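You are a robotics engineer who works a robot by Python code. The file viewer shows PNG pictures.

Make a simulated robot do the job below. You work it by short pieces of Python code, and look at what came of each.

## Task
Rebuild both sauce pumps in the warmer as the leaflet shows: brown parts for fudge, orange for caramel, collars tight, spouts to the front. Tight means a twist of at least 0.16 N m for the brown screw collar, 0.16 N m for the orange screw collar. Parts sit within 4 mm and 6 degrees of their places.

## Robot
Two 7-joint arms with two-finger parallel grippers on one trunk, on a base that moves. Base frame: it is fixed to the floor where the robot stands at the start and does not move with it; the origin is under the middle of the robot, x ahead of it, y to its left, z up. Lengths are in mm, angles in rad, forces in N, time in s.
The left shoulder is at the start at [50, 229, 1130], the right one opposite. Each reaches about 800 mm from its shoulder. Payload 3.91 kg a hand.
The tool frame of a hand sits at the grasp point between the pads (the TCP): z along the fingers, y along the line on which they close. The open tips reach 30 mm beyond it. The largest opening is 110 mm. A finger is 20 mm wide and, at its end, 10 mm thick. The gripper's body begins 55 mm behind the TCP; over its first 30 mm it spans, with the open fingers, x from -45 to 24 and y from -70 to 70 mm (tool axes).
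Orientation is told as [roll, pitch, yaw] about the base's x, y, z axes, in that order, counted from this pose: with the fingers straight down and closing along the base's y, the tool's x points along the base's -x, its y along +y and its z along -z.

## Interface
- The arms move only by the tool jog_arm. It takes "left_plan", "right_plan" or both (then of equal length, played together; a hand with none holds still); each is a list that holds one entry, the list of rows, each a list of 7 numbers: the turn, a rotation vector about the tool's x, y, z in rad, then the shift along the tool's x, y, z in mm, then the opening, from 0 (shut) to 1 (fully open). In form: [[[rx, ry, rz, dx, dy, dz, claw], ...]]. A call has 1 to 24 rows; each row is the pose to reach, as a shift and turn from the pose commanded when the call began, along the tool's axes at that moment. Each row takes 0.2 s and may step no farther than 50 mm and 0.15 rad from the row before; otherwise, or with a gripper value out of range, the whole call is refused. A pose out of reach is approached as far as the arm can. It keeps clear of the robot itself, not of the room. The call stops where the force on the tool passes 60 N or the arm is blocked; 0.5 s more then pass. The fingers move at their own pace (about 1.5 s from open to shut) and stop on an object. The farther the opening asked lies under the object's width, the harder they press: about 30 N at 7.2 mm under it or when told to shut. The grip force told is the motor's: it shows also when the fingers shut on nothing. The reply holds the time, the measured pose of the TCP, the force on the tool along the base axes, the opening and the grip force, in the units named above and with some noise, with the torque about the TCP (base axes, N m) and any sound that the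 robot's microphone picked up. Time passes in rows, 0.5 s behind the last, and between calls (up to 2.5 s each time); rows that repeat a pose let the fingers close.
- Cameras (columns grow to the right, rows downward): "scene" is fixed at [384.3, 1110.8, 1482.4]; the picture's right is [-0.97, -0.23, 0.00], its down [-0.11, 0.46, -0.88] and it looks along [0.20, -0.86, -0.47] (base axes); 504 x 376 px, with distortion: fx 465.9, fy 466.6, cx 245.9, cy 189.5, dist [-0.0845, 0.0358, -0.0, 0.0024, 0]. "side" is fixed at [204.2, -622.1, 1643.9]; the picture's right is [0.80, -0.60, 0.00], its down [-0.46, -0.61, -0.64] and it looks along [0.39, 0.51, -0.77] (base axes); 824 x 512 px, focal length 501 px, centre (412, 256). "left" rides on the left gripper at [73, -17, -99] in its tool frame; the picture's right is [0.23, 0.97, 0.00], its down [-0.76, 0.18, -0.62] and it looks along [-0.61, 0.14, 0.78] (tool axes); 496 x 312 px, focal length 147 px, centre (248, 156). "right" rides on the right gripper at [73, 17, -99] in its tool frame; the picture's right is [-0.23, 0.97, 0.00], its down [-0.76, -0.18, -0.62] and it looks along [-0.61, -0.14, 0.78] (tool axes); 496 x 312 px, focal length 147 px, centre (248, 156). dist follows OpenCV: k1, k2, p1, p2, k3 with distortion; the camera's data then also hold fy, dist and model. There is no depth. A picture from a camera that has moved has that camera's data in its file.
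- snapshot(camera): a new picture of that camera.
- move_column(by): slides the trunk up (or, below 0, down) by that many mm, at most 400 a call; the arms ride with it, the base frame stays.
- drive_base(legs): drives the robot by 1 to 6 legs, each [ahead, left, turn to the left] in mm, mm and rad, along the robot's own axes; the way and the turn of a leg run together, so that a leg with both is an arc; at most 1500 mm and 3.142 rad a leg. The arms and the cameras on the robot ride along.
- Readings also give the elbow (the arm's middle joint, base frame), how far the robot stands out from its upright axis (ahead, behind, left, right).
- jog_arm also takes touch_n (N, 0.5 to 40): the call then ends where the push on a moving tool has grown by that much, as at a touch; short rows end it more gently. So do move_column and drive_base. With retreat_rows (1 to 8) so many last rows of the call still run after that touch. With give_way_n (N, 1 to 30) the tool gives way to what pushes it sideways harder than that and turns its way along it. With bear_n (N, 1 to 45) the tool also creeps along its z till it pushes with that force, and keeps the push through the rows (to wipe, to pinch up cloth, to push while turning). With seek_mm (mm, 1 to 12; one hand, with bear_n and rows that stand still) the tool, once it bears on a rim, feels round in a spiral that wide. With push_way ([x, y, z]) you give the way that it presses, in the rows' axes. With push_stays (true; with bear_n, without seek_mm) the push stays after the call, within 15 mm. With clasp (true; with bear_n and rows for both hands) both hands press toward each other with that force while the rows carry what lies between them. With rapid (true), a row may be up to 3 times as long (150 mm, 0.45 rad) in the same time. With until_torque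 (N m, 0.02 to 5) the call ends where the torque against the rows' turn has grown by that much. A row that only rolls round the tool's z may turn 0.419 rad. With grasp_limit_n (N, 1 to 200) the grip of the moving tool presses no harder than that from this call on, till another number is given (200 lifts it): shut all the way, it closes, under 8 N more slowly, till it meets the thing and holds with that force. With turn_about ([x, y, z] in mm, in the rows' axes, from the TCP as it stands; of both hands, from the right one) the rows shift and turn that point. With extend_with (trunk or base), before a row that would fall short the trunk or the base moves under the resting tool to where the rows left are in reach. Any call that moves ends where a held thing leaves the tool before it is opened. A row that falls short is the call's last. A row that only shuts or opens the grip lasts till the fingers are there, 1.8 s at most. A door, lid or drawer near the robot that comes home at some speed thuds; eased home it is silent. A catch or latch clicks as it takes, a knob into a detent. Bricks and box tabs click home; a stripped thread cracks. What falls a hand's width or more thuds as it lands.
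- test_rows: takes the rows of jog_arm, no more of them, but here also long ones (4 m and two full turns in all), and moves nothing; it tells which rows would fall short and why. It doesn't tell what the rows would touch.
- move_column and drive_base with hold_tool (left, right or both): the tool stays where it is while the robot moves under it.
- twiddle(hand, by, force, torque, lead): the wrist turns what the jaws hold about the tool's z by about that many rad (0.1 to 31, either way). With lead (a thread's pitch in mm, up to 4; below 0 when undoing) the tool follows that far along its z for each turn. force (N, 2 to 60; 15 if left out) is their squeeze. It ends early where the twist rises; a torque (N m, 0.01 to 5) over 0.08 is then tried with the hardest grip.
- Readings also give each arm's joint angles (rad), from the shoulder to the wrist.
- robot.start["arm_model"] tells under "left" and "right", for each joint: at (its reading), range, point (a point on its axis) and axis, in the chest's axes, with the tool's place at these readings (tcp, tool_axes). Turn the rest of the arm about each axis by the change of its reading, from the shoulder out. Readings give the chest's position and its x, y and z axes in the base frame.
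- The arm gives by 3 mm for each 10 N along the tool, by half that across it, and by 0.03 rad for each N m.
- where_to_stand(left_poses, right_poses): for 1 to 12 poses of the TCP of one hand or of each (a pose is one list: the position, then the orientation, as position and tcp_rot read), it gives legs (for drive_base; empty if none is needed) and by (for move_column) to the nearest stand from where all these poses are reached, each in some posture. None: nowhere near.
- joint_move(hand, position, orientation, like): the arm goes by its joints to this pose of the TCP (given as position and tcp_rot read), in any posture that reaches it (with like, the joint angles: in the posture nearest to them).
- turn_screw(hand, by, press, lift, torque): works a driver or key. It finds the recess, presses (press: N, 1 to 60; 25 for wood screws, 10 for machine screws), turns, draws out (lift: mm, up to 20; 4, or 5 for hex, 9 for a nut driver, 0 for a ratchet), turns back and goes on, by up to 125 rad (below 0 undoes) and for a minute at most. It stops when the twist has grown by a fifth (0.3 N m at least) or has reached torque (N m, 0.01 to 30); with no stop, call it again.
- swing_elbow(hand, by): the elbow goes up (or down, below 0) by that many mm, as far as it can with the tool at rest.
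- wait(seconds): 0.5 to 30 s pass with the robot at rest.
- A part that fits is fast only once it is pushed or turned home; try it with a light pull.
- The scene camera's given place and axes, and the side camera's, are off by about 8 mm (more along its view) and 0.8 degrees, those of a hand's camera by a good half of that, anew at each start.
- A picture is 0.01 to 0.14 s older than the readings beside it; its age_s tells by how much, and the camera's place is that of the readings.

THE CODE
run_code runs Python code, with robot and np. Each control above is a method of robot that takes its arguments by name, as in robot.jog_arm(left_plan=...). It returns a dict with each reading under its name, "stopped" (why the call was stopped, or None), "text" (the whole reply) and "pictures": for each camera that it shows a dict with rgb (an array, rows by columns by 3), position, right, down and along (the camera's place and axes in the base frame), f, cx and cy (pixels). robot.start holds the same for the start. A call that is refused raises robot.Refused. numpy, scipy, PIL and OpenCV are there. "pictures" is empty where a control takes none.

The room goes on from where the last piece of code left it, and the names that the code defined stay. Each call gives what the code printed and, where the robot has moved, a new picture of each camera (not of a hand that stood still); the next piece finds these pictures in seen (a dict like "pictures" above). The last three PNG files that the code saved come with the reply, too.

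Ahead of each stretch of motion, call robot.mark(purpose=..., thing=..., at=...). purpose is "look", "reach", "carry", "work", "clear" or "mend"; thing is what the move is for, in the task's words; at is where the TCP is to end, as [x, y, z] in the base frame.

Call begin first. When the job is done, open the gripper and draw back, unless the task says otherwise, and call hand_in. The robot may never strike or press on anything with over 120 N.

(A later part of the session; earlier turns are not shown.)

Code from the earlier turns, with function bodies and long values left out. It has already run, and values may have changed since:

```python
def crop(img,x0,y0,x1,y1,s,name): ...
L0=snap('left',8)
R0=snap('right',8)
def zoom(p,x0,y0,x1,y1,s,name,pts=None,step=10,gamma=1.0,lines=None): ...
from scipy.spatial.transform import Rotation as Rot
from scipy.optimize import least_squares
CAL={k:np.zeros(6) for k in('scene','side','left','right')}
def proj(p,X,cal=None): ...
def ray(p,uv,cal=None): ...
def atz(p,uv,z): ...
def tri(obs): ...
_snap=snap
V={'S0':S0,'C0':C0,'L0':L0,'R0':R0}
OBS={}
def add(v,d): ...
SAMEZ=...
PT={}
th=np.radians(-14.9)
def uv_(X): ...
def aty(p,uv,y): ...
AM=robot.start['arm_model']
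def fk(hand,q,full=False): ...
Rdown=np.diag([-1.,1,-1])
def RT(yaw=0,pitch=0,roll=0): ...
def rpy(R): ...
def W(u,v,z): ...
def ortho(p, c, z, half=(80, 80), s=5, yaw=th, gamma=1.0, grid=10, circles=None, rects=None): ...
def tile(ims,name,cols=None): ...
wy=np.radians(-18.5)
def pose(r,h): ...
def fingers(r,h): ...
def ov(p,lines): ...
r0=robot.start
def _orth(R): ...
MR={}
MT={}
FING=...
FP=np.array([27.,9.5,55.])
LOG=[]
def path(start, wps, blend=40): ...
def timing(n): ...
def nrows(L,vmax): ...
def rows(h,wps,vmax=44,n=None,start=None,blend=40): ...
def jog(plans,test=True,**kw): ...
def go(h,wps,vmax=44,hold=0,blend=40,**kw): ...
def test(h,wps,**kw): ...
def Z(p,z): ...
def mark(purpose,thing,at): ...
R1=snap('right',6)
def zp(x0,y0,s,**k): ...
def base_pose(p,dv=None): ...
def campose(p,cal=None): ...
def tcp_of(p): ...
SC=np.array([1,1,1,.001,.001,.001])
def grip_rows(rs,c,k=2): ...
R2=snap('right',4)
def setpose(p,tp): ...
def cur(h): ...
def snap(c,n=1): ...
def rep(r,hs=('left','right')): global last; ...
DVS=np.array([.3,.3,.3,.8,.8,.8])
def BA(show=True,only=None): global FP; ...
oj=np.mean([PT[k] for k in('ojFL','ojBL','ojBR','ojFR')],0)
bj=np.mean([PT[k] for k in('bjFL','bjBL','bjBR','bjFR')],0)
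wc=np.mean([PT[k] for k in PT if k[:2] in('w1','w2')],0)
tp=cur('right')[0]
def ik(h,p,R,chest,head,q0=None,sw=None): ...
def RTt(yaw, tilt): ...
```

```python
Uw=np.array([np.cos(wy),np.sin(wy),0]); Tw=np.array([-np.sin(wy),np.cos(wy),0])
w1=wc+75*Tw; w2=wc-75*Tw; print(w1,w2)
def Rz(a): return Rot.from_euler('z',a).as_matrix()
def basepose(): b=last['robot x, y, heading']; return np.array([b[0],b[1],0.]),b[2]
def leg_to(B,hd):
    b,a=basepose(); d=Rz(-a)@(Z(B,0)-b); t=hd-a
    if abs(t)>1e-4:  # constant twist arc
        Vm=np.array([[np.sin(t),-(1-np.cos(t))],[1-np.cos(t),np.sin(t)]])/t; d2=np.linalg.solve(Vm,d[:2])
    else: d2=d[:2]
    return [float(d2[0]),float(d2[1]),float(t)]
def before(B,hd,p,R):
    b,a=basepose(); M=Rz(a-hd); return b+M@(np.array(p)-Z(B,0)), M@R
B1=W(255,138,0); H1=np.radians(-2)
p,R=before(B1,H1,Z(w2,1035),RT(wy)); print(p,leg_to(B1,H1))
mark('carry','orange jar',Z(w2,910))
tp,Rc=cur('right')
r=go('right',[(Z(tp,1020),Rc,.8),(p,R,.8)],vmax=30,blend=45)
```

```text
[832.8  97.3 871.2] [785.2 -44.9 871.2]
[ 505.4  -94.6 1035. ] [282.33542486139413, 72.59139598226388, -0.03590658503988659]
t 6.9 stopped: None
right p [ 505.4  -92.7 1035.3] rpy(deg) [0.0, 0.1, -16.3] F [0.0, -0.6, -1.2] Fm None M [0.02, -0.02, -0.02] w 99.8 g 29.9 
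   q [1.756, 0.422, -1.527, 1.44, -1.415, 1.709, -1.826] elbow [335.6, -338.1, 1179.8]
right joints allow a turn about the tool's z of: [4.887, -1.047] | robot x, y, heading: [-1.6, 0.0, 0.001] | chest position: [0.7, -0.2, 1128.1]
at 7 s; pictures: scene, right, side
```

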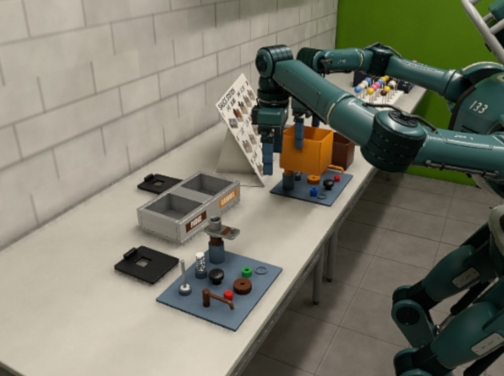

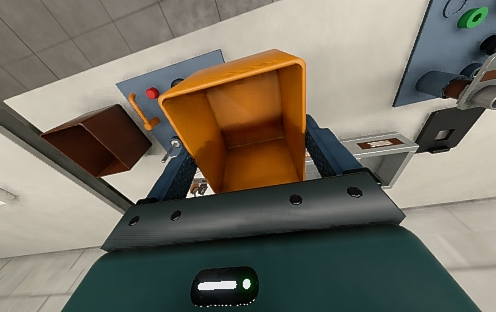

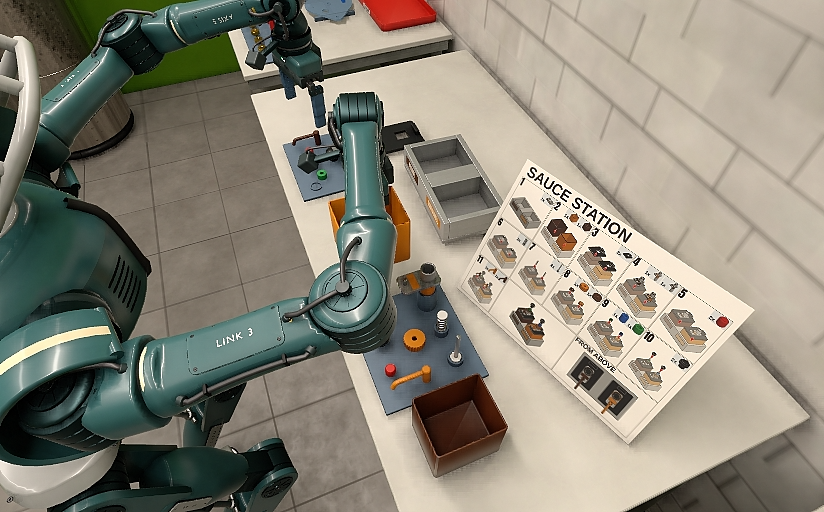

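```python
R3=snap('right',4); V['R3']=R3
r=robot.drive_base(legs=[leg_to(B1,H1)]); rep(r)
R4=snap('right',4); L4=snap('left',4); S4=snap('side',4); C4=snap('scene',4); V.update(R4=R4,L4=L4)
zoom(L4,0,0,496,220,3.2,'a.png',step=20,pts=proj(L4,[PT[k] for k in PT]))
zoom(R4,0,0,496,220,3.2,'b.png',step=20,pts=proj(R4,[PT[k] for k in PT]))
```

```text
t 9.1 stopped: None
left p [ 832.3  234.1 1090. ] rpy(deg) [0.1, 0.1, -2.2] F [-0.2, 0.4, -1.5] Fm None M [0.03, -0.02, 0.0] w 110.1 g 0.0 
   q [1.817, 0.525, -1.478, 1.227, -1.438, 1.845, -2.412] elbow [610.0, 419.4, 1195.4]
right p [ 776.9  -47.  1035.1] rpy(deg) [0.1, 0.1, -18.4] F [-0.1, 0.5, -1.5] Fm None M [0.01, 0.02, 0.0] w 99.8 g 29.7 
   q [1.756, 0.422, -1.529, 1.442, -1.415, 1.709, -1.824] elbow [598.9, -285.2, 1179.8]
robot x, y, heading: [278.0, 64.4, -0.042] | chest position: [276.7, 64.9, 1126.6]
at 9 s; pictures: scene, right, left, side, a.png, b.png
```

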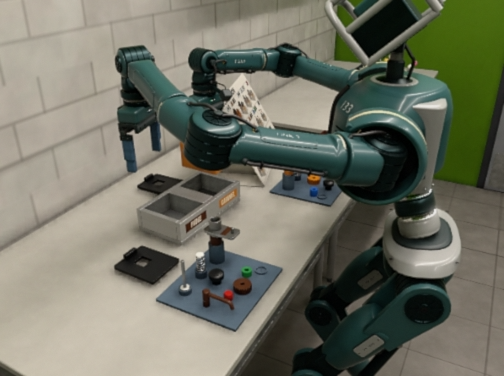

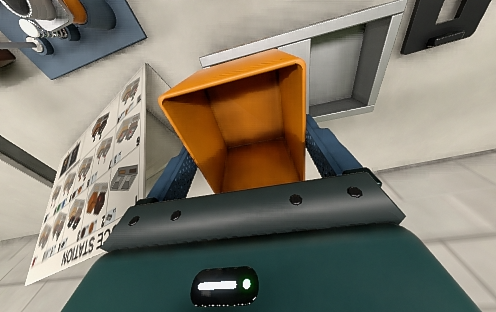

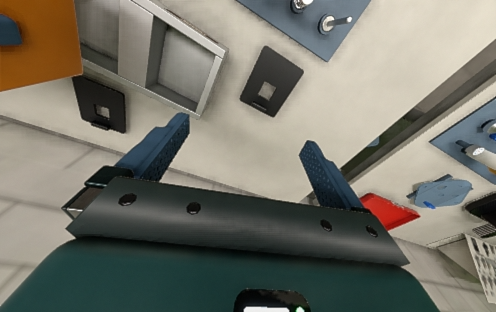

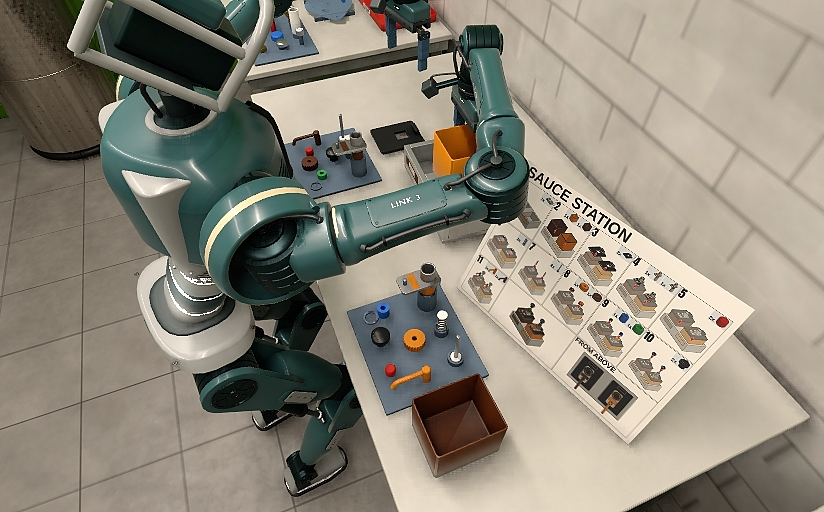

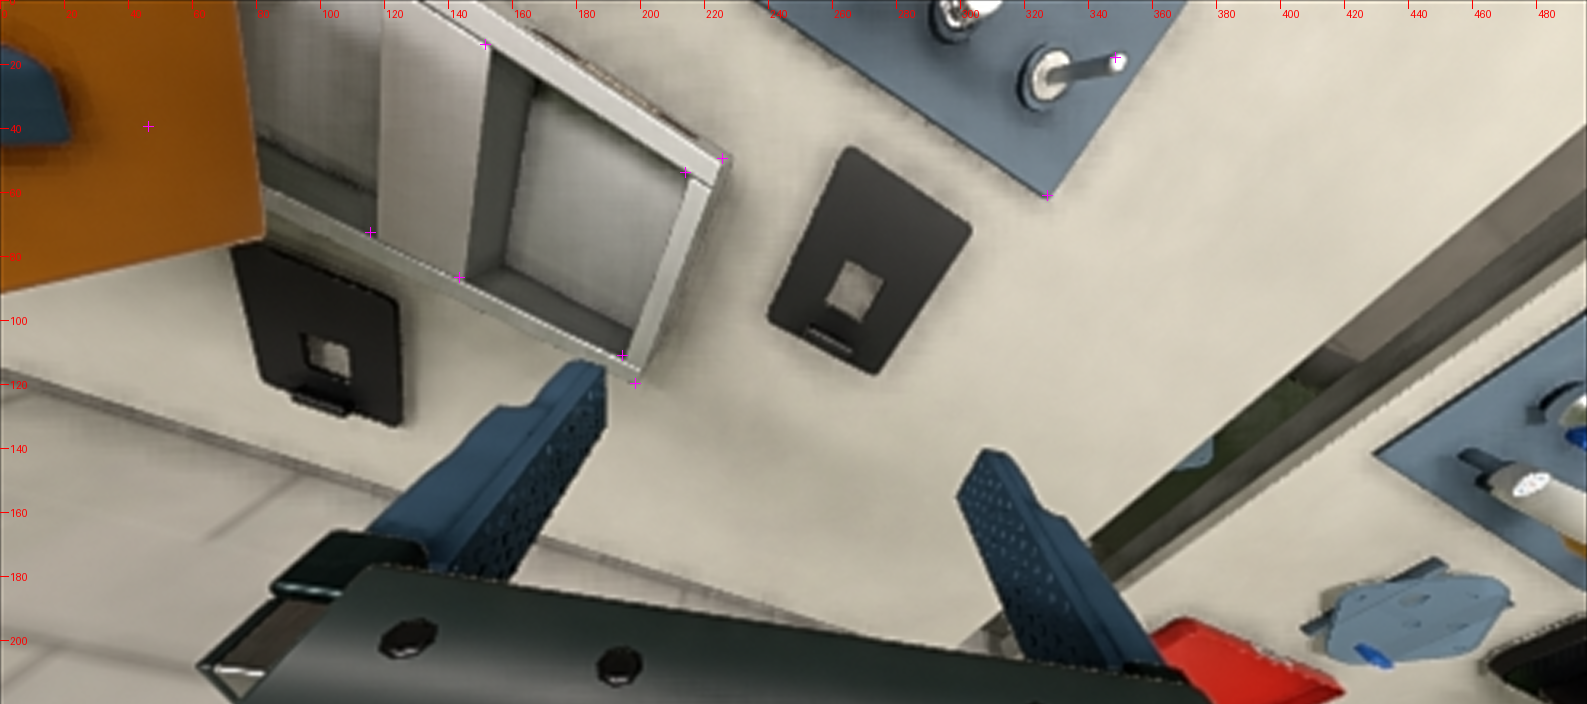

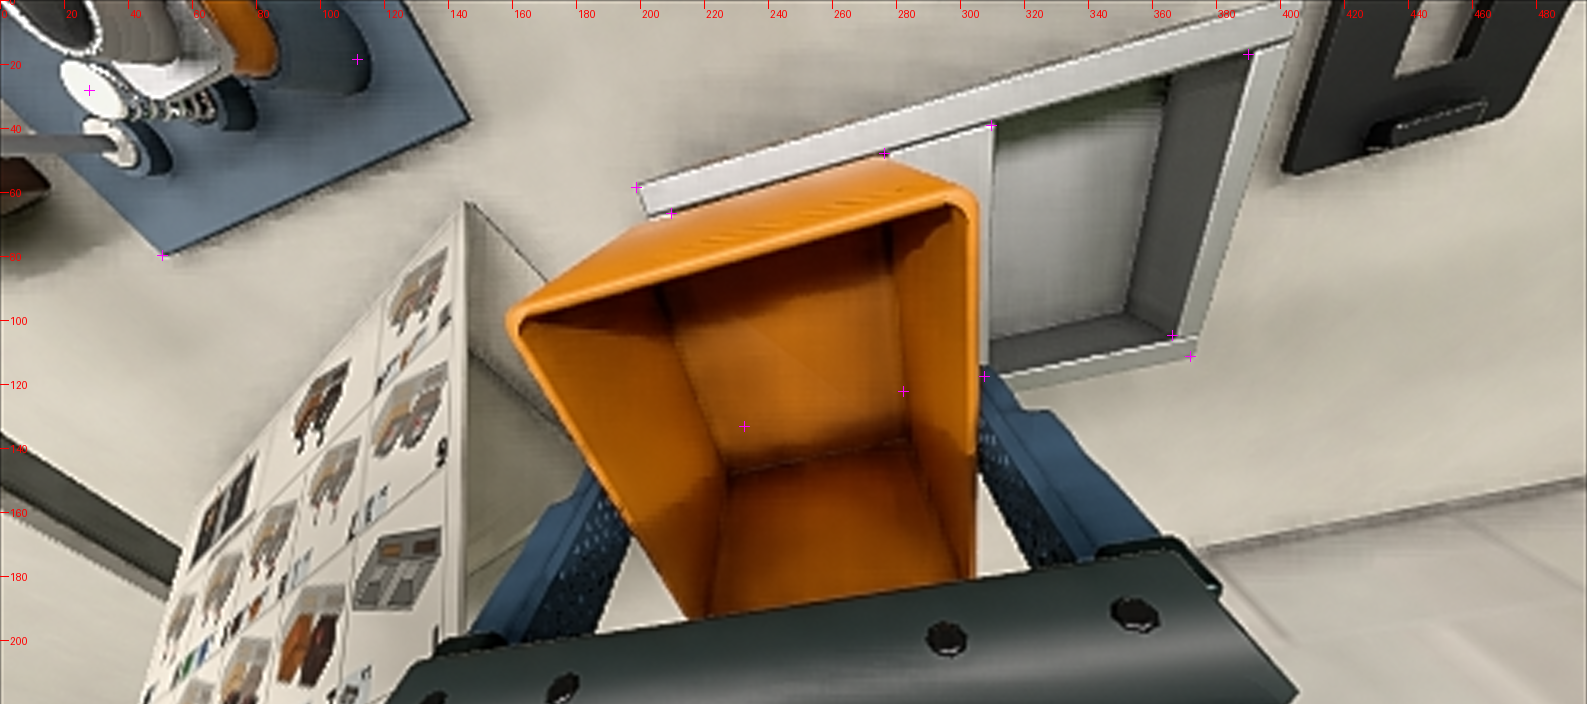

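```python
zoom(L4,65,0,240,140,9,'a.png',gamma=.7)
zoom(L4,230,0,370,125,10,'b.png',gamma=.6)
zoom(R4,185,0,496,130,5.5,'c.png',gamma=.7)
```

```text
at 9 s; pictures: a.png, b.png, c.png
```

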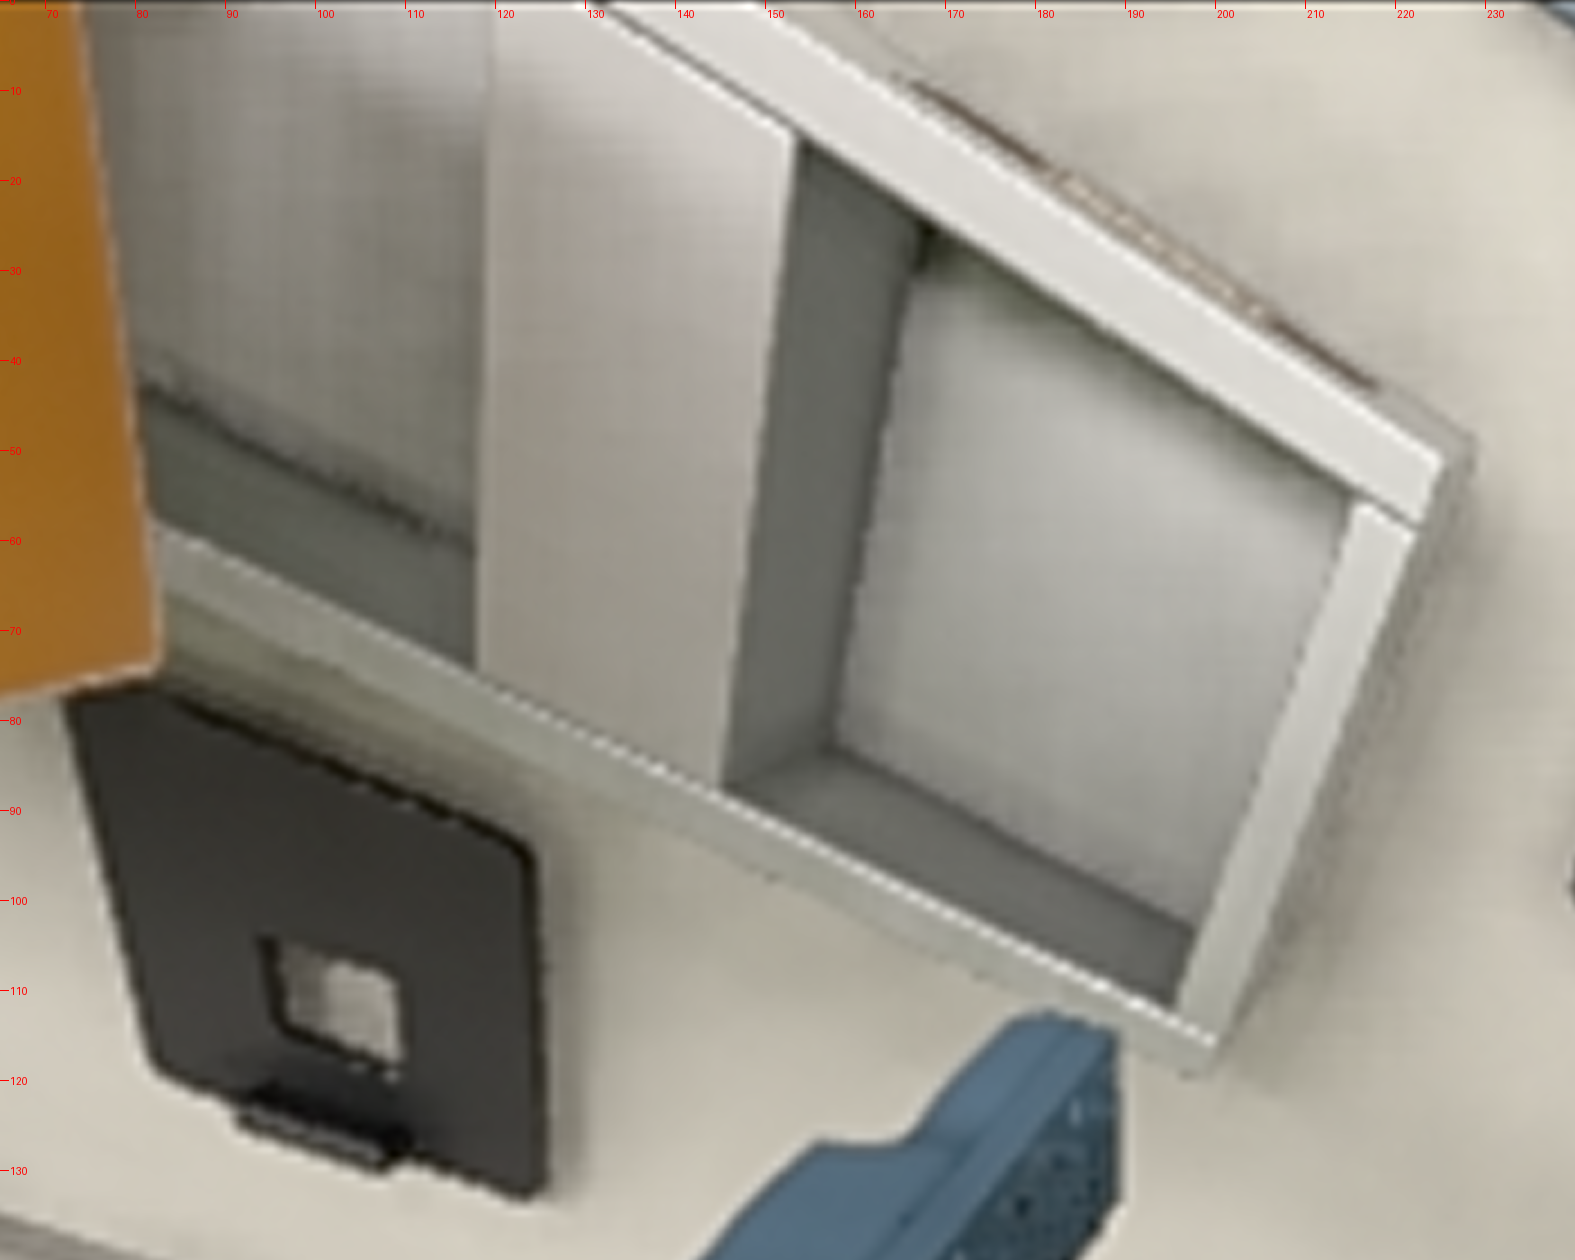

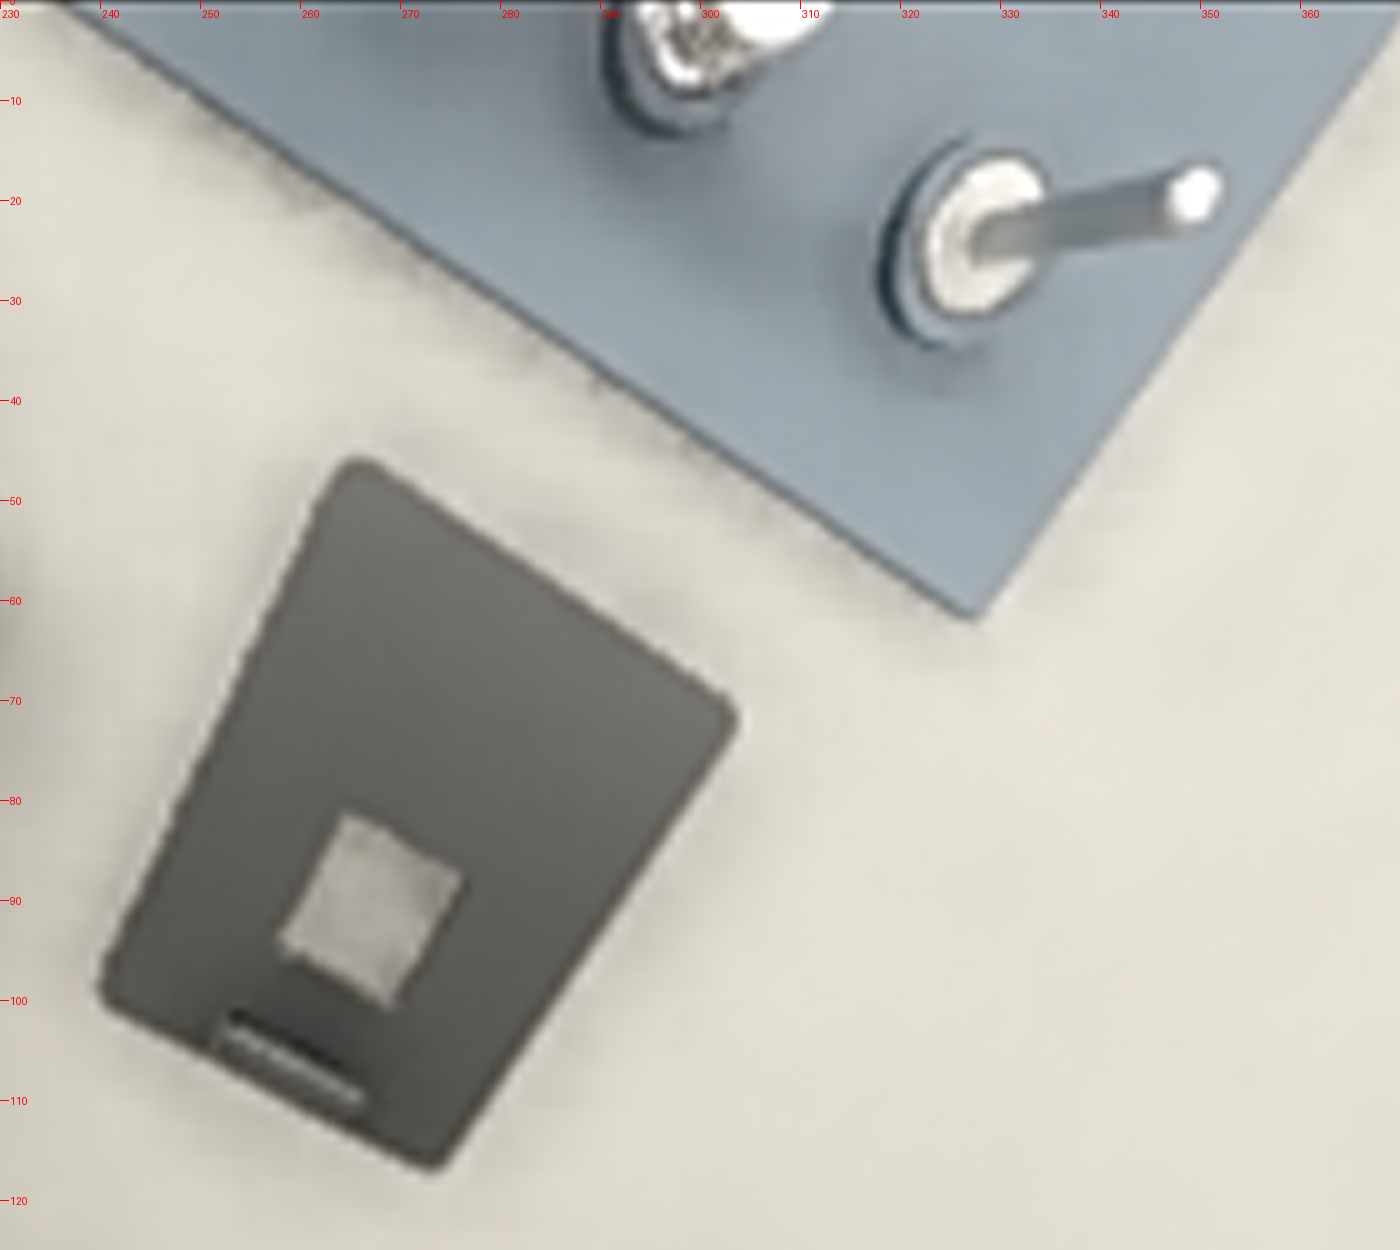

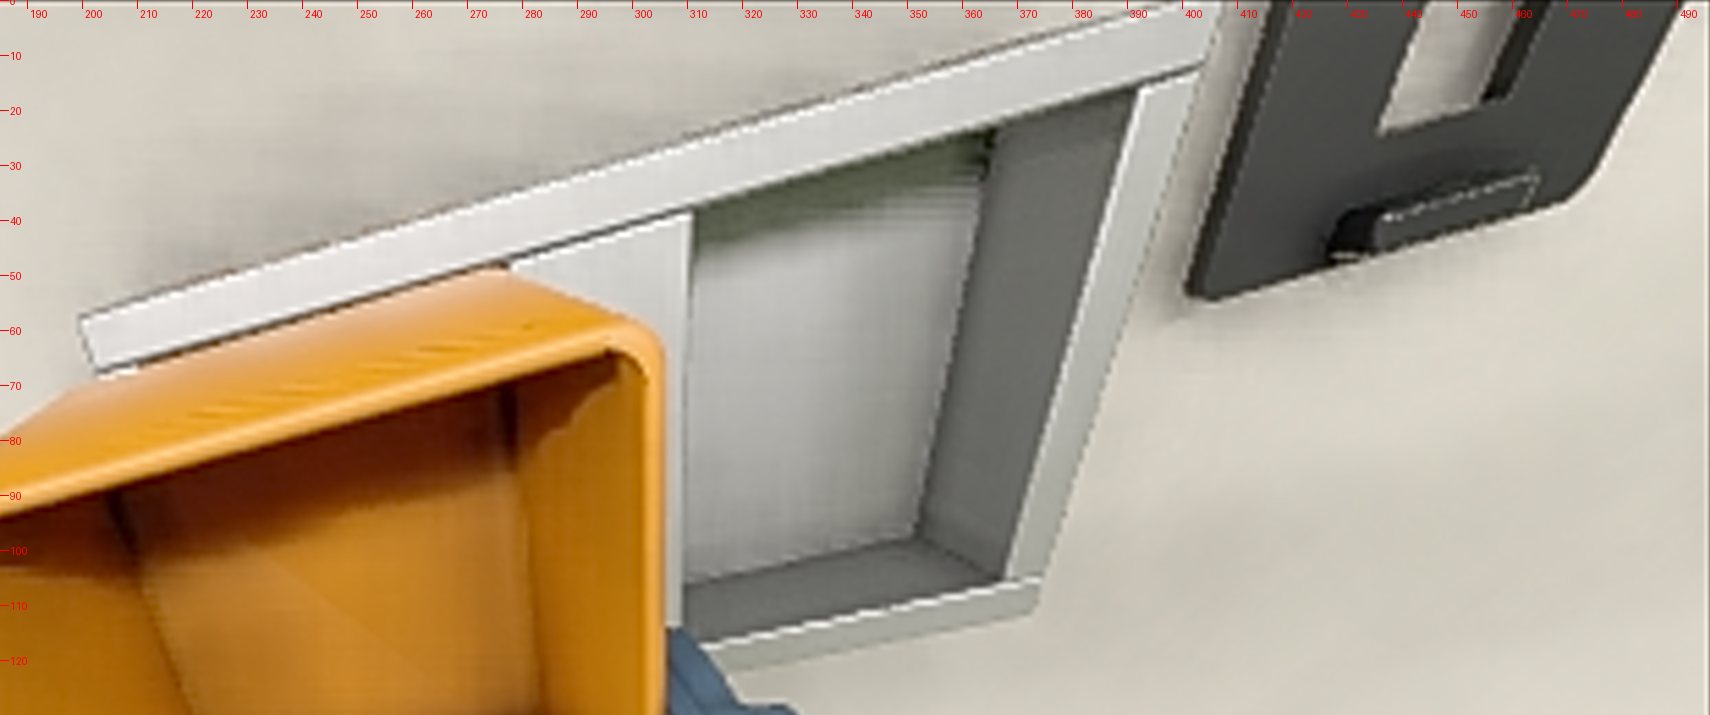

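```python
add('L4',zp(65,0,9,w1FR=(799,137),w1FL=(1352,494),w1BL=(1172,1013),w1BR=(722,787),w2BL=(476,673),wFL=(1447,457,.6),wBL=(1199,1082,.6),f1BR=(832,747)))
add('L4',zp(230,0,10,t1BL=(973,622),pl1=(1193,195)))
add('R4',zp(185,0,5.5,wFR=(77,318,.6),w1FR=(694,207),w1FL=(1138,84),w1BL=(1005,579),wBL=(1035,612,.6),w2FL=(509,261,.6),f1BL=(919,535)))
add('R4',zp(0,0,3.2,t2BR=(165,255,.7),spr2=(92,89,.8)))
for k in OBS:
    if k[:2] in('w1','w2'):
        for v in('S0','C0'):
            if v in OBS[k]: OBS[k][v]=(*OBS[k][v][:2],0.8)
BA(only=['L4','R4'])
wc=np.mean([PT[k] for k in PT if k[:2] in('w1','w2')],0); print(wc)
tile([ortho(p,wc,wc[2],(85,150),5,yaw=wy,gamma=1,rects=[(0,75,62,52),(0,-75,62,52)]) for p in (L4,R4)],'a.png',1)
```

```text
scene [ 2.5  4.3 -0.7 14.2 -8.6 11.3]
side [ 0.5 -0.5 -9.6 -6.3 -2.1 -1.8]
left [-0.8 -1.1  3.9 -1.1 -0.3 -2.9]
right [ 1.1 -0.7 -1.4 -8.2  1.6 -0.1]
finger [26.   9.2 55.7]
{'L0': [0.2, -0.0, 0.1, 0.2, -0.4, -0.1], 'R0': [0.0, -0.1, 0.1, -0.4, -0.2, -0.1], 'R1': [-0.3, 0.3, -0.1, 0.7, 0.1, 0.4], 'R2': [0.1, 0.2, -0.2, 0.2, -0.2, -0.1], 'R4': [0.2, -0.2, 0.0, -0.4, -0.1, -0.3], 'L4': [-0.3, -0.1, -0.0, -0.2, 0.4, 0.0]}
t1BL [765.8 396.4 807.7] S0:0.1 C0:0.2 L0:0.2 L4:0.1
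pl1 [710.  359.7 893.3] S0:0.2 C0:0.1 L0:0.4 L4:0.3
spr2 [ 548.2 -256.1  869.3] S0:0.1 R0:0.1 R1:0.2 R4:0.5
t2BR [ 562.5 -378.5  807.8] S0:0.1 R0:0.1 R1:0.8 R4:0.2
wFL [783.3 184.7 870.8] S0:0.1 C0:0.3 L0:0.4 L4:0.4
wBL [925.7 136.3 870.7] S0:0.1 C0:0.1 L4:0.7 R4:0.3
wFR [695.4 -81.3 870.7] S0:0.1 C0:0.2 L0:0.3 R4:0.3
w1FL [792.8 166.1 870.5] S0:0.3 C0:0.2 R1:1.0 L4:0.3 R4:0.3
w1BL [908.  128.8 870.7] S0:0.4 C0:0.7 R1:0.2 L4:0.1 R4:0.2
w1BR [874.4  31.5 870.5] S0:0.7 C0:0.3 L4:0.1
w1FR [760.   69.5 870.5] S0:0.6 C0:0.2 L4:0.1 R4:0.2
w2FL [745.2  24.5 870.6] S0:0.3 C0:0.1 R4:0.1
w2BL [860.  -13.9 870.6] S0:0.1 C0:1.1 L4:0.1
cost 35.747735413069556 399
[810.   27.5 870.6]
at 9 s; pictures: a.png
```

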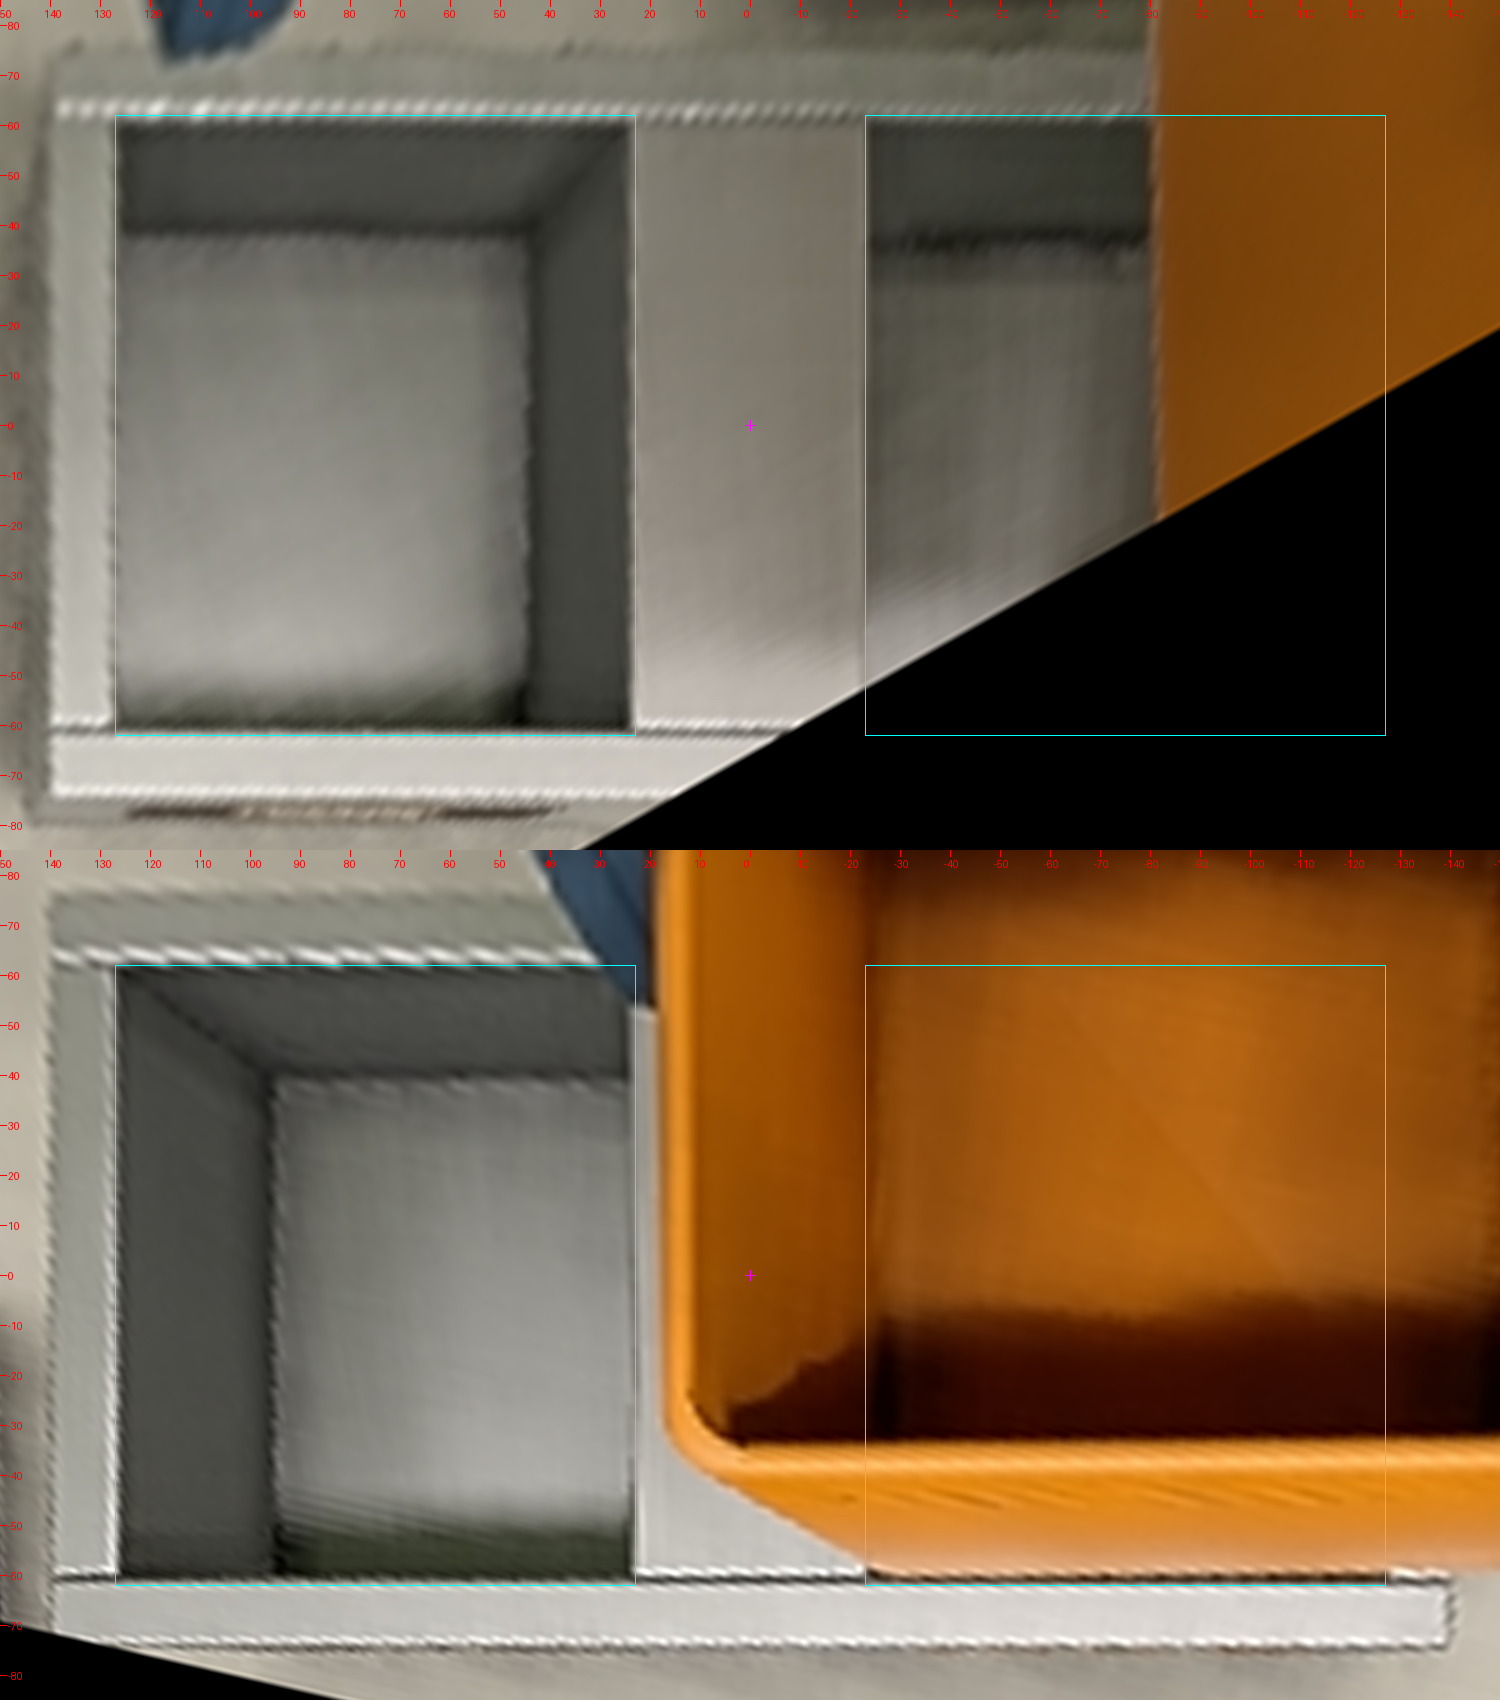

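```python
wc=wc+0.5*Uw; w1=wc+75.1*Tw; w2=wc-75*Tw
def yaw_of(R): return rpy(R)[2]
def ortho_tool(p,zt,half,s,off=(0,0),**k):
    t,R=tcp_of(p); y=yaw_of(R); c=t+R@np.array([-off[0],off[1],zt]); return ortho(p,c,c[2],half,s,yaw=y,**k)
def ahead(yaw): return np.array([np.cos(yaw),np.sin(yaw),0])
def leftv(yaw): return np.array([-np.sin(yaw),np.cos(yaw),0])
r=go('right',[(Z(w2-1.3*Uw,980),RT(wy),.8)],vmax=20)
R5=snap('right',4); L5=snap('left',4); print(w2-1.3*Uw)
tile([ortho_tool(R5,3.3,(70,60),6,rects=[(1.3,0,60,50)]),ortho(R5,w2,870.6,(90,70),5,yaw=wy,rects=[(0,0,61.5,51.5)])],'a.png')
def box(c,yaw,ha,hb,z0,z1):
    cs=[Z(c,0)+sa*ha*ahead(yaw)+sb*hb*leftv(yaw) for sa,sb in((1,1),(1,-1),(-1,-1),(-1,1),(1,1))]
    return [[Z(q,z0) for q in cs],[Z(q,z1) for q in cs]]+[[Z(q,z0),Z(q,z1)] for q in cs[:4]]
tp,Rc=cur('right')
zoom(L5,0,0,170,110,8,'b.png',lines=ov(L5,box(tp+1.3*Uw,wy,60,50,tp[2]-99.5,tp[2]-3.3)))
```

```text
t 10.5 stopped: None
right p [787.9 -43.  981.2] rpy(deg) [0.1, 0.1, -18.4] F [0.1, -0.1, -1.8] Fm None M [0.02, 0.0, 0.06] w 99.8 g 30.0 
   q [1.665, 0.408, -1.571, 1.426, -1.489, 1.62, -1.838] elbow [603.5, -281.1, 1154.3]
right joints allow a turn about the tool's z of: [4.887, -1.047] | robot x, y, heading: [278.5, 64.6, -0.042] | chest position: [277.0, 65.1, 1126.6]
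[785.5 -43.4 870.6]
at 11 s; pictures: scene, right, side, a.png, b.png
```

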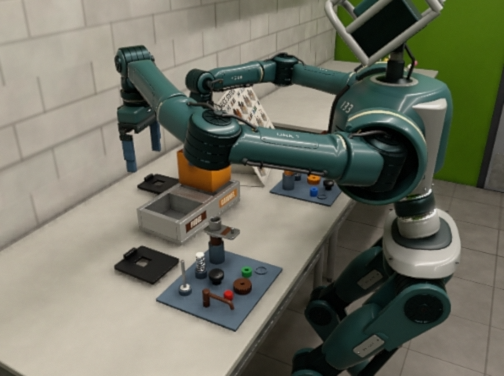

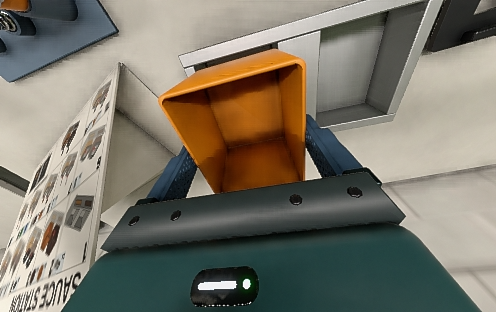

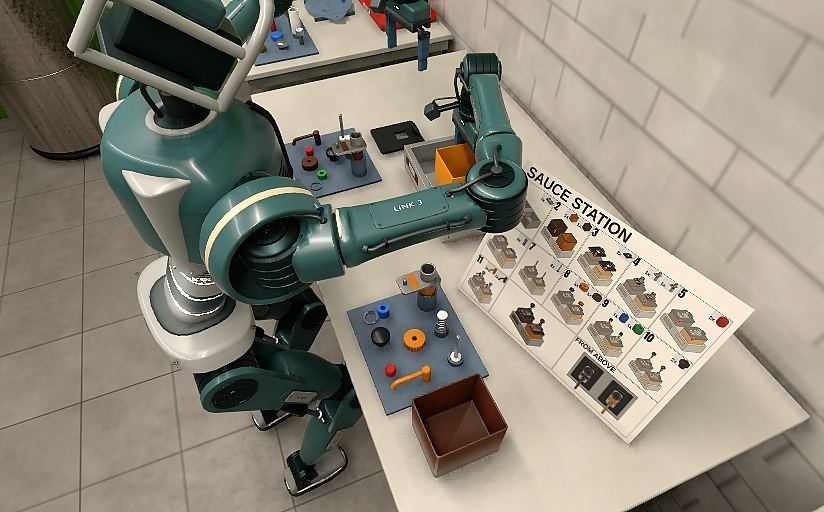

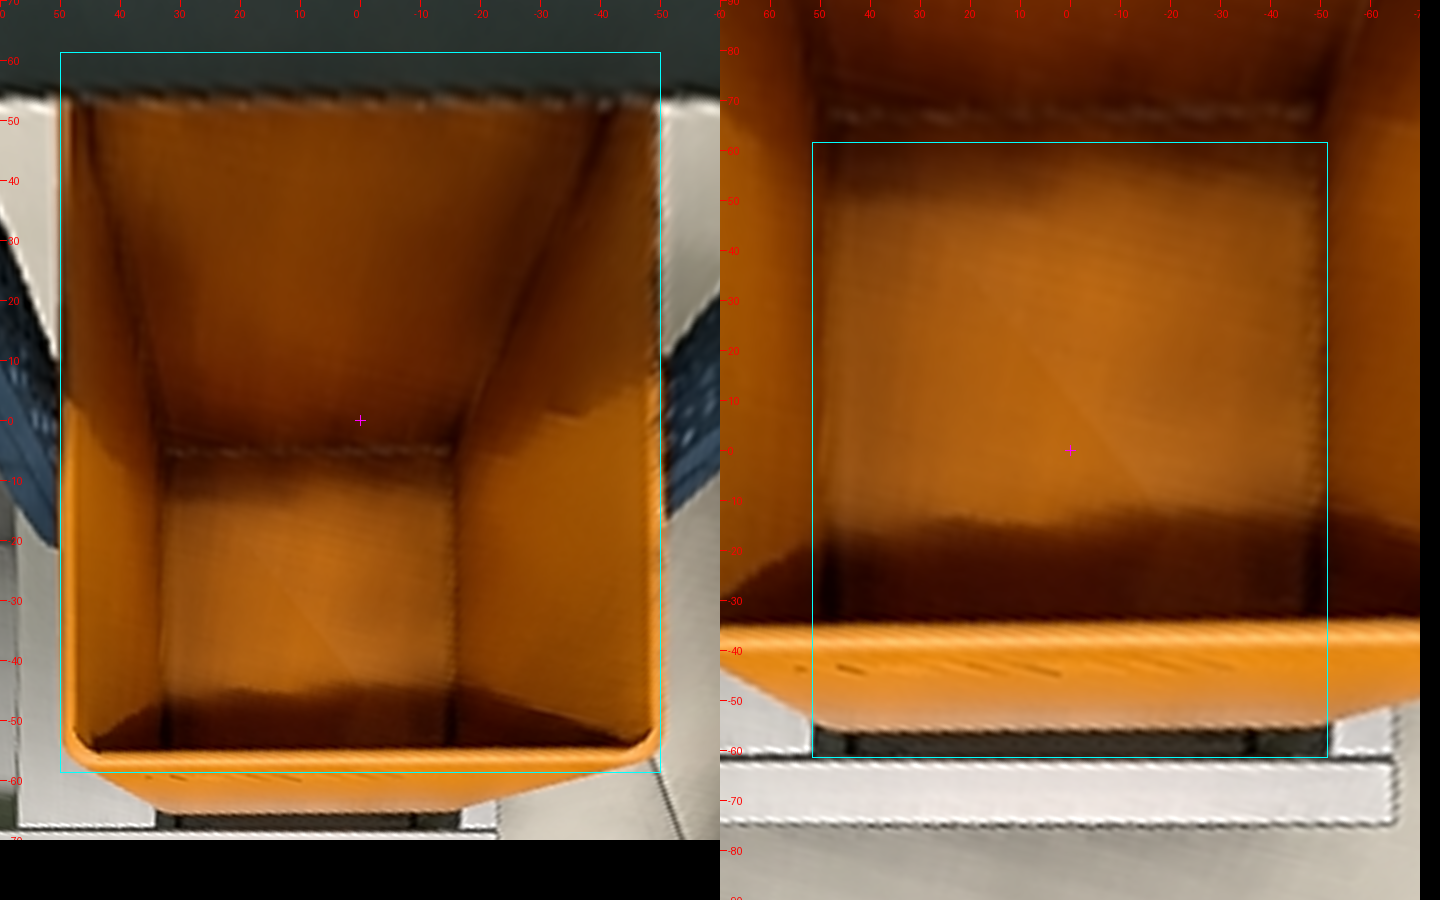

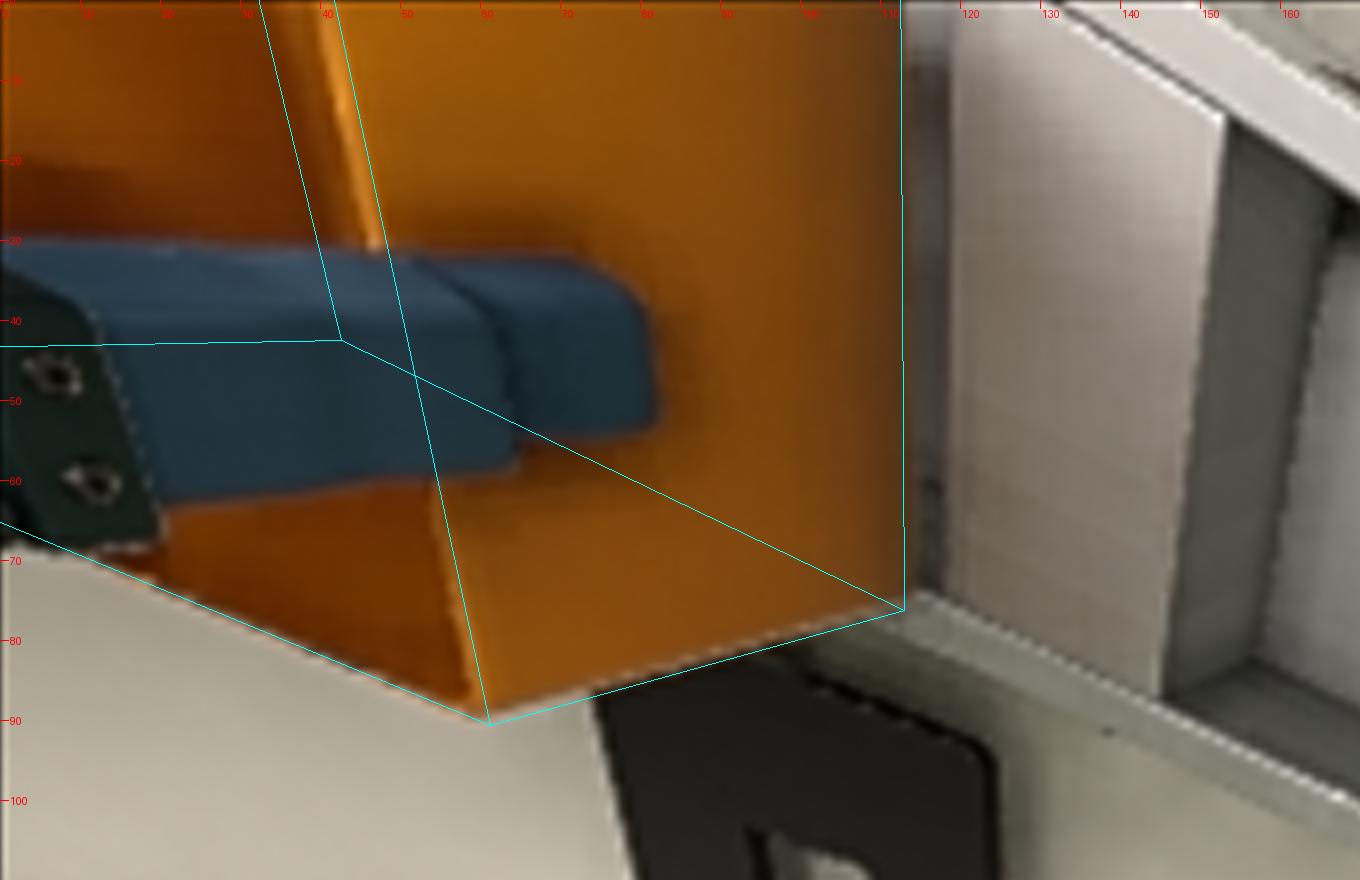

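```python
tp,Rc=cur('right'); tg=tp-2.7*Uw-1.3*Tw
r=go('right',[(Z(tg,977),RT(wy),.8,2),(Z(tg,903),RT(wy),.8)],vmax=5,touch_n=6)
```

```text
t 12.0 stopped: stopped in row 5 (right hand): the force on the tool changed by as much as was asked; the commanded pose now lies on the row's line, as far along as the tool got
right p [783.1 -43.7 973.3] rpy(deg) [-0.1, -0.1, -18.4] F [0.4, 0.0, -1.3] Fm None M [-0.05, -0.04, -0.03] w 99.8 g 29.6 
   q [1.655, 0.421, -1.574, 1.454, -1.497, 1.609, -1.822] elbow [603.1, -285.2, 1152.3]
right joints allow a turn about the tool's z of: [4.887, -1.047] | robot x, y, heading: [278.5, 64.5, -0.042] | chest position: [276.8, 65.1, 1126.5] | stopped in row 5 (right hand): the force on the tool changed by as much as was asked; the commanded pose now lies on the row's line, as far along as the tool got
at 12 s; pictures: scene, right, side
```

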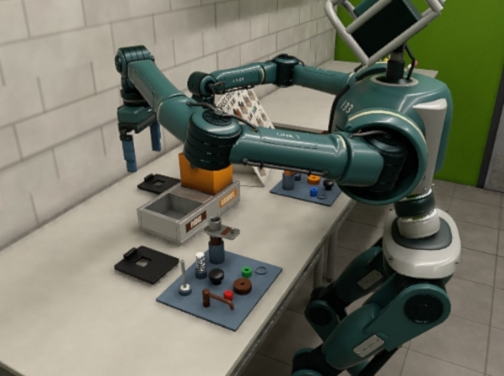

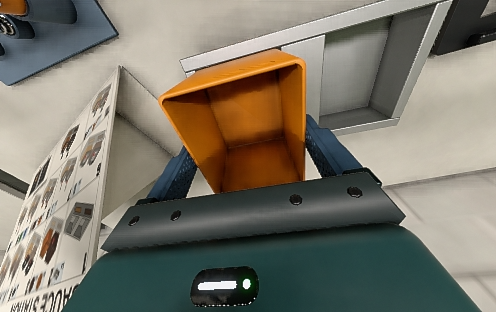

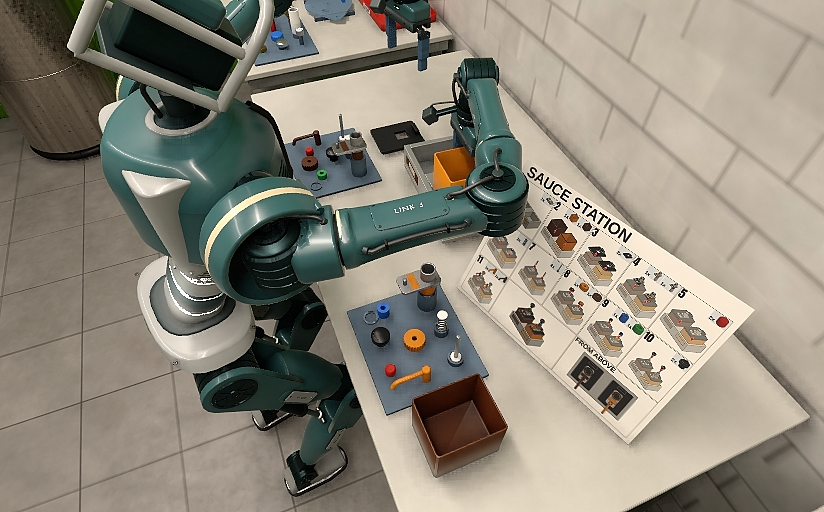

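```python
R6=snap('right',4); L6=snap('left',4); tp,Rc=cur('right')
tile([ortho(R6,w2-55*Uw,870.6,(25,70),9,yaw=wy,rects=[(55,0,61.5,51.5)],grid=5)],'a.png')
zoom(L6,80,0,150,100,10,'b.png',lines=ov(L6,box(tp+1.3*Uw,wy,60,50,tp[2]-99.5,tp[2]-3.3)))
print(tri([(R6,proj(R6,PT['w1BL'])[0]),(L6,proj(L6,PT['w1BL'])[0])]))
for k,v,c in(('f1BR','L4','w1BR'),('f1BL','R4','w1BL')):
    o,d=ray(V[v],OBS[k][v]); t=((PT[c]-o)[:2]@d[:2])/(d[:2]@d[:2]); print('floor',o+t*d)
```

```text
[908.  128.8 870.7]
floor [876.2  32.7 822.6]
floor [908.7 127.7 821.9]
at 12 s; pictures: a.png, b.png
```

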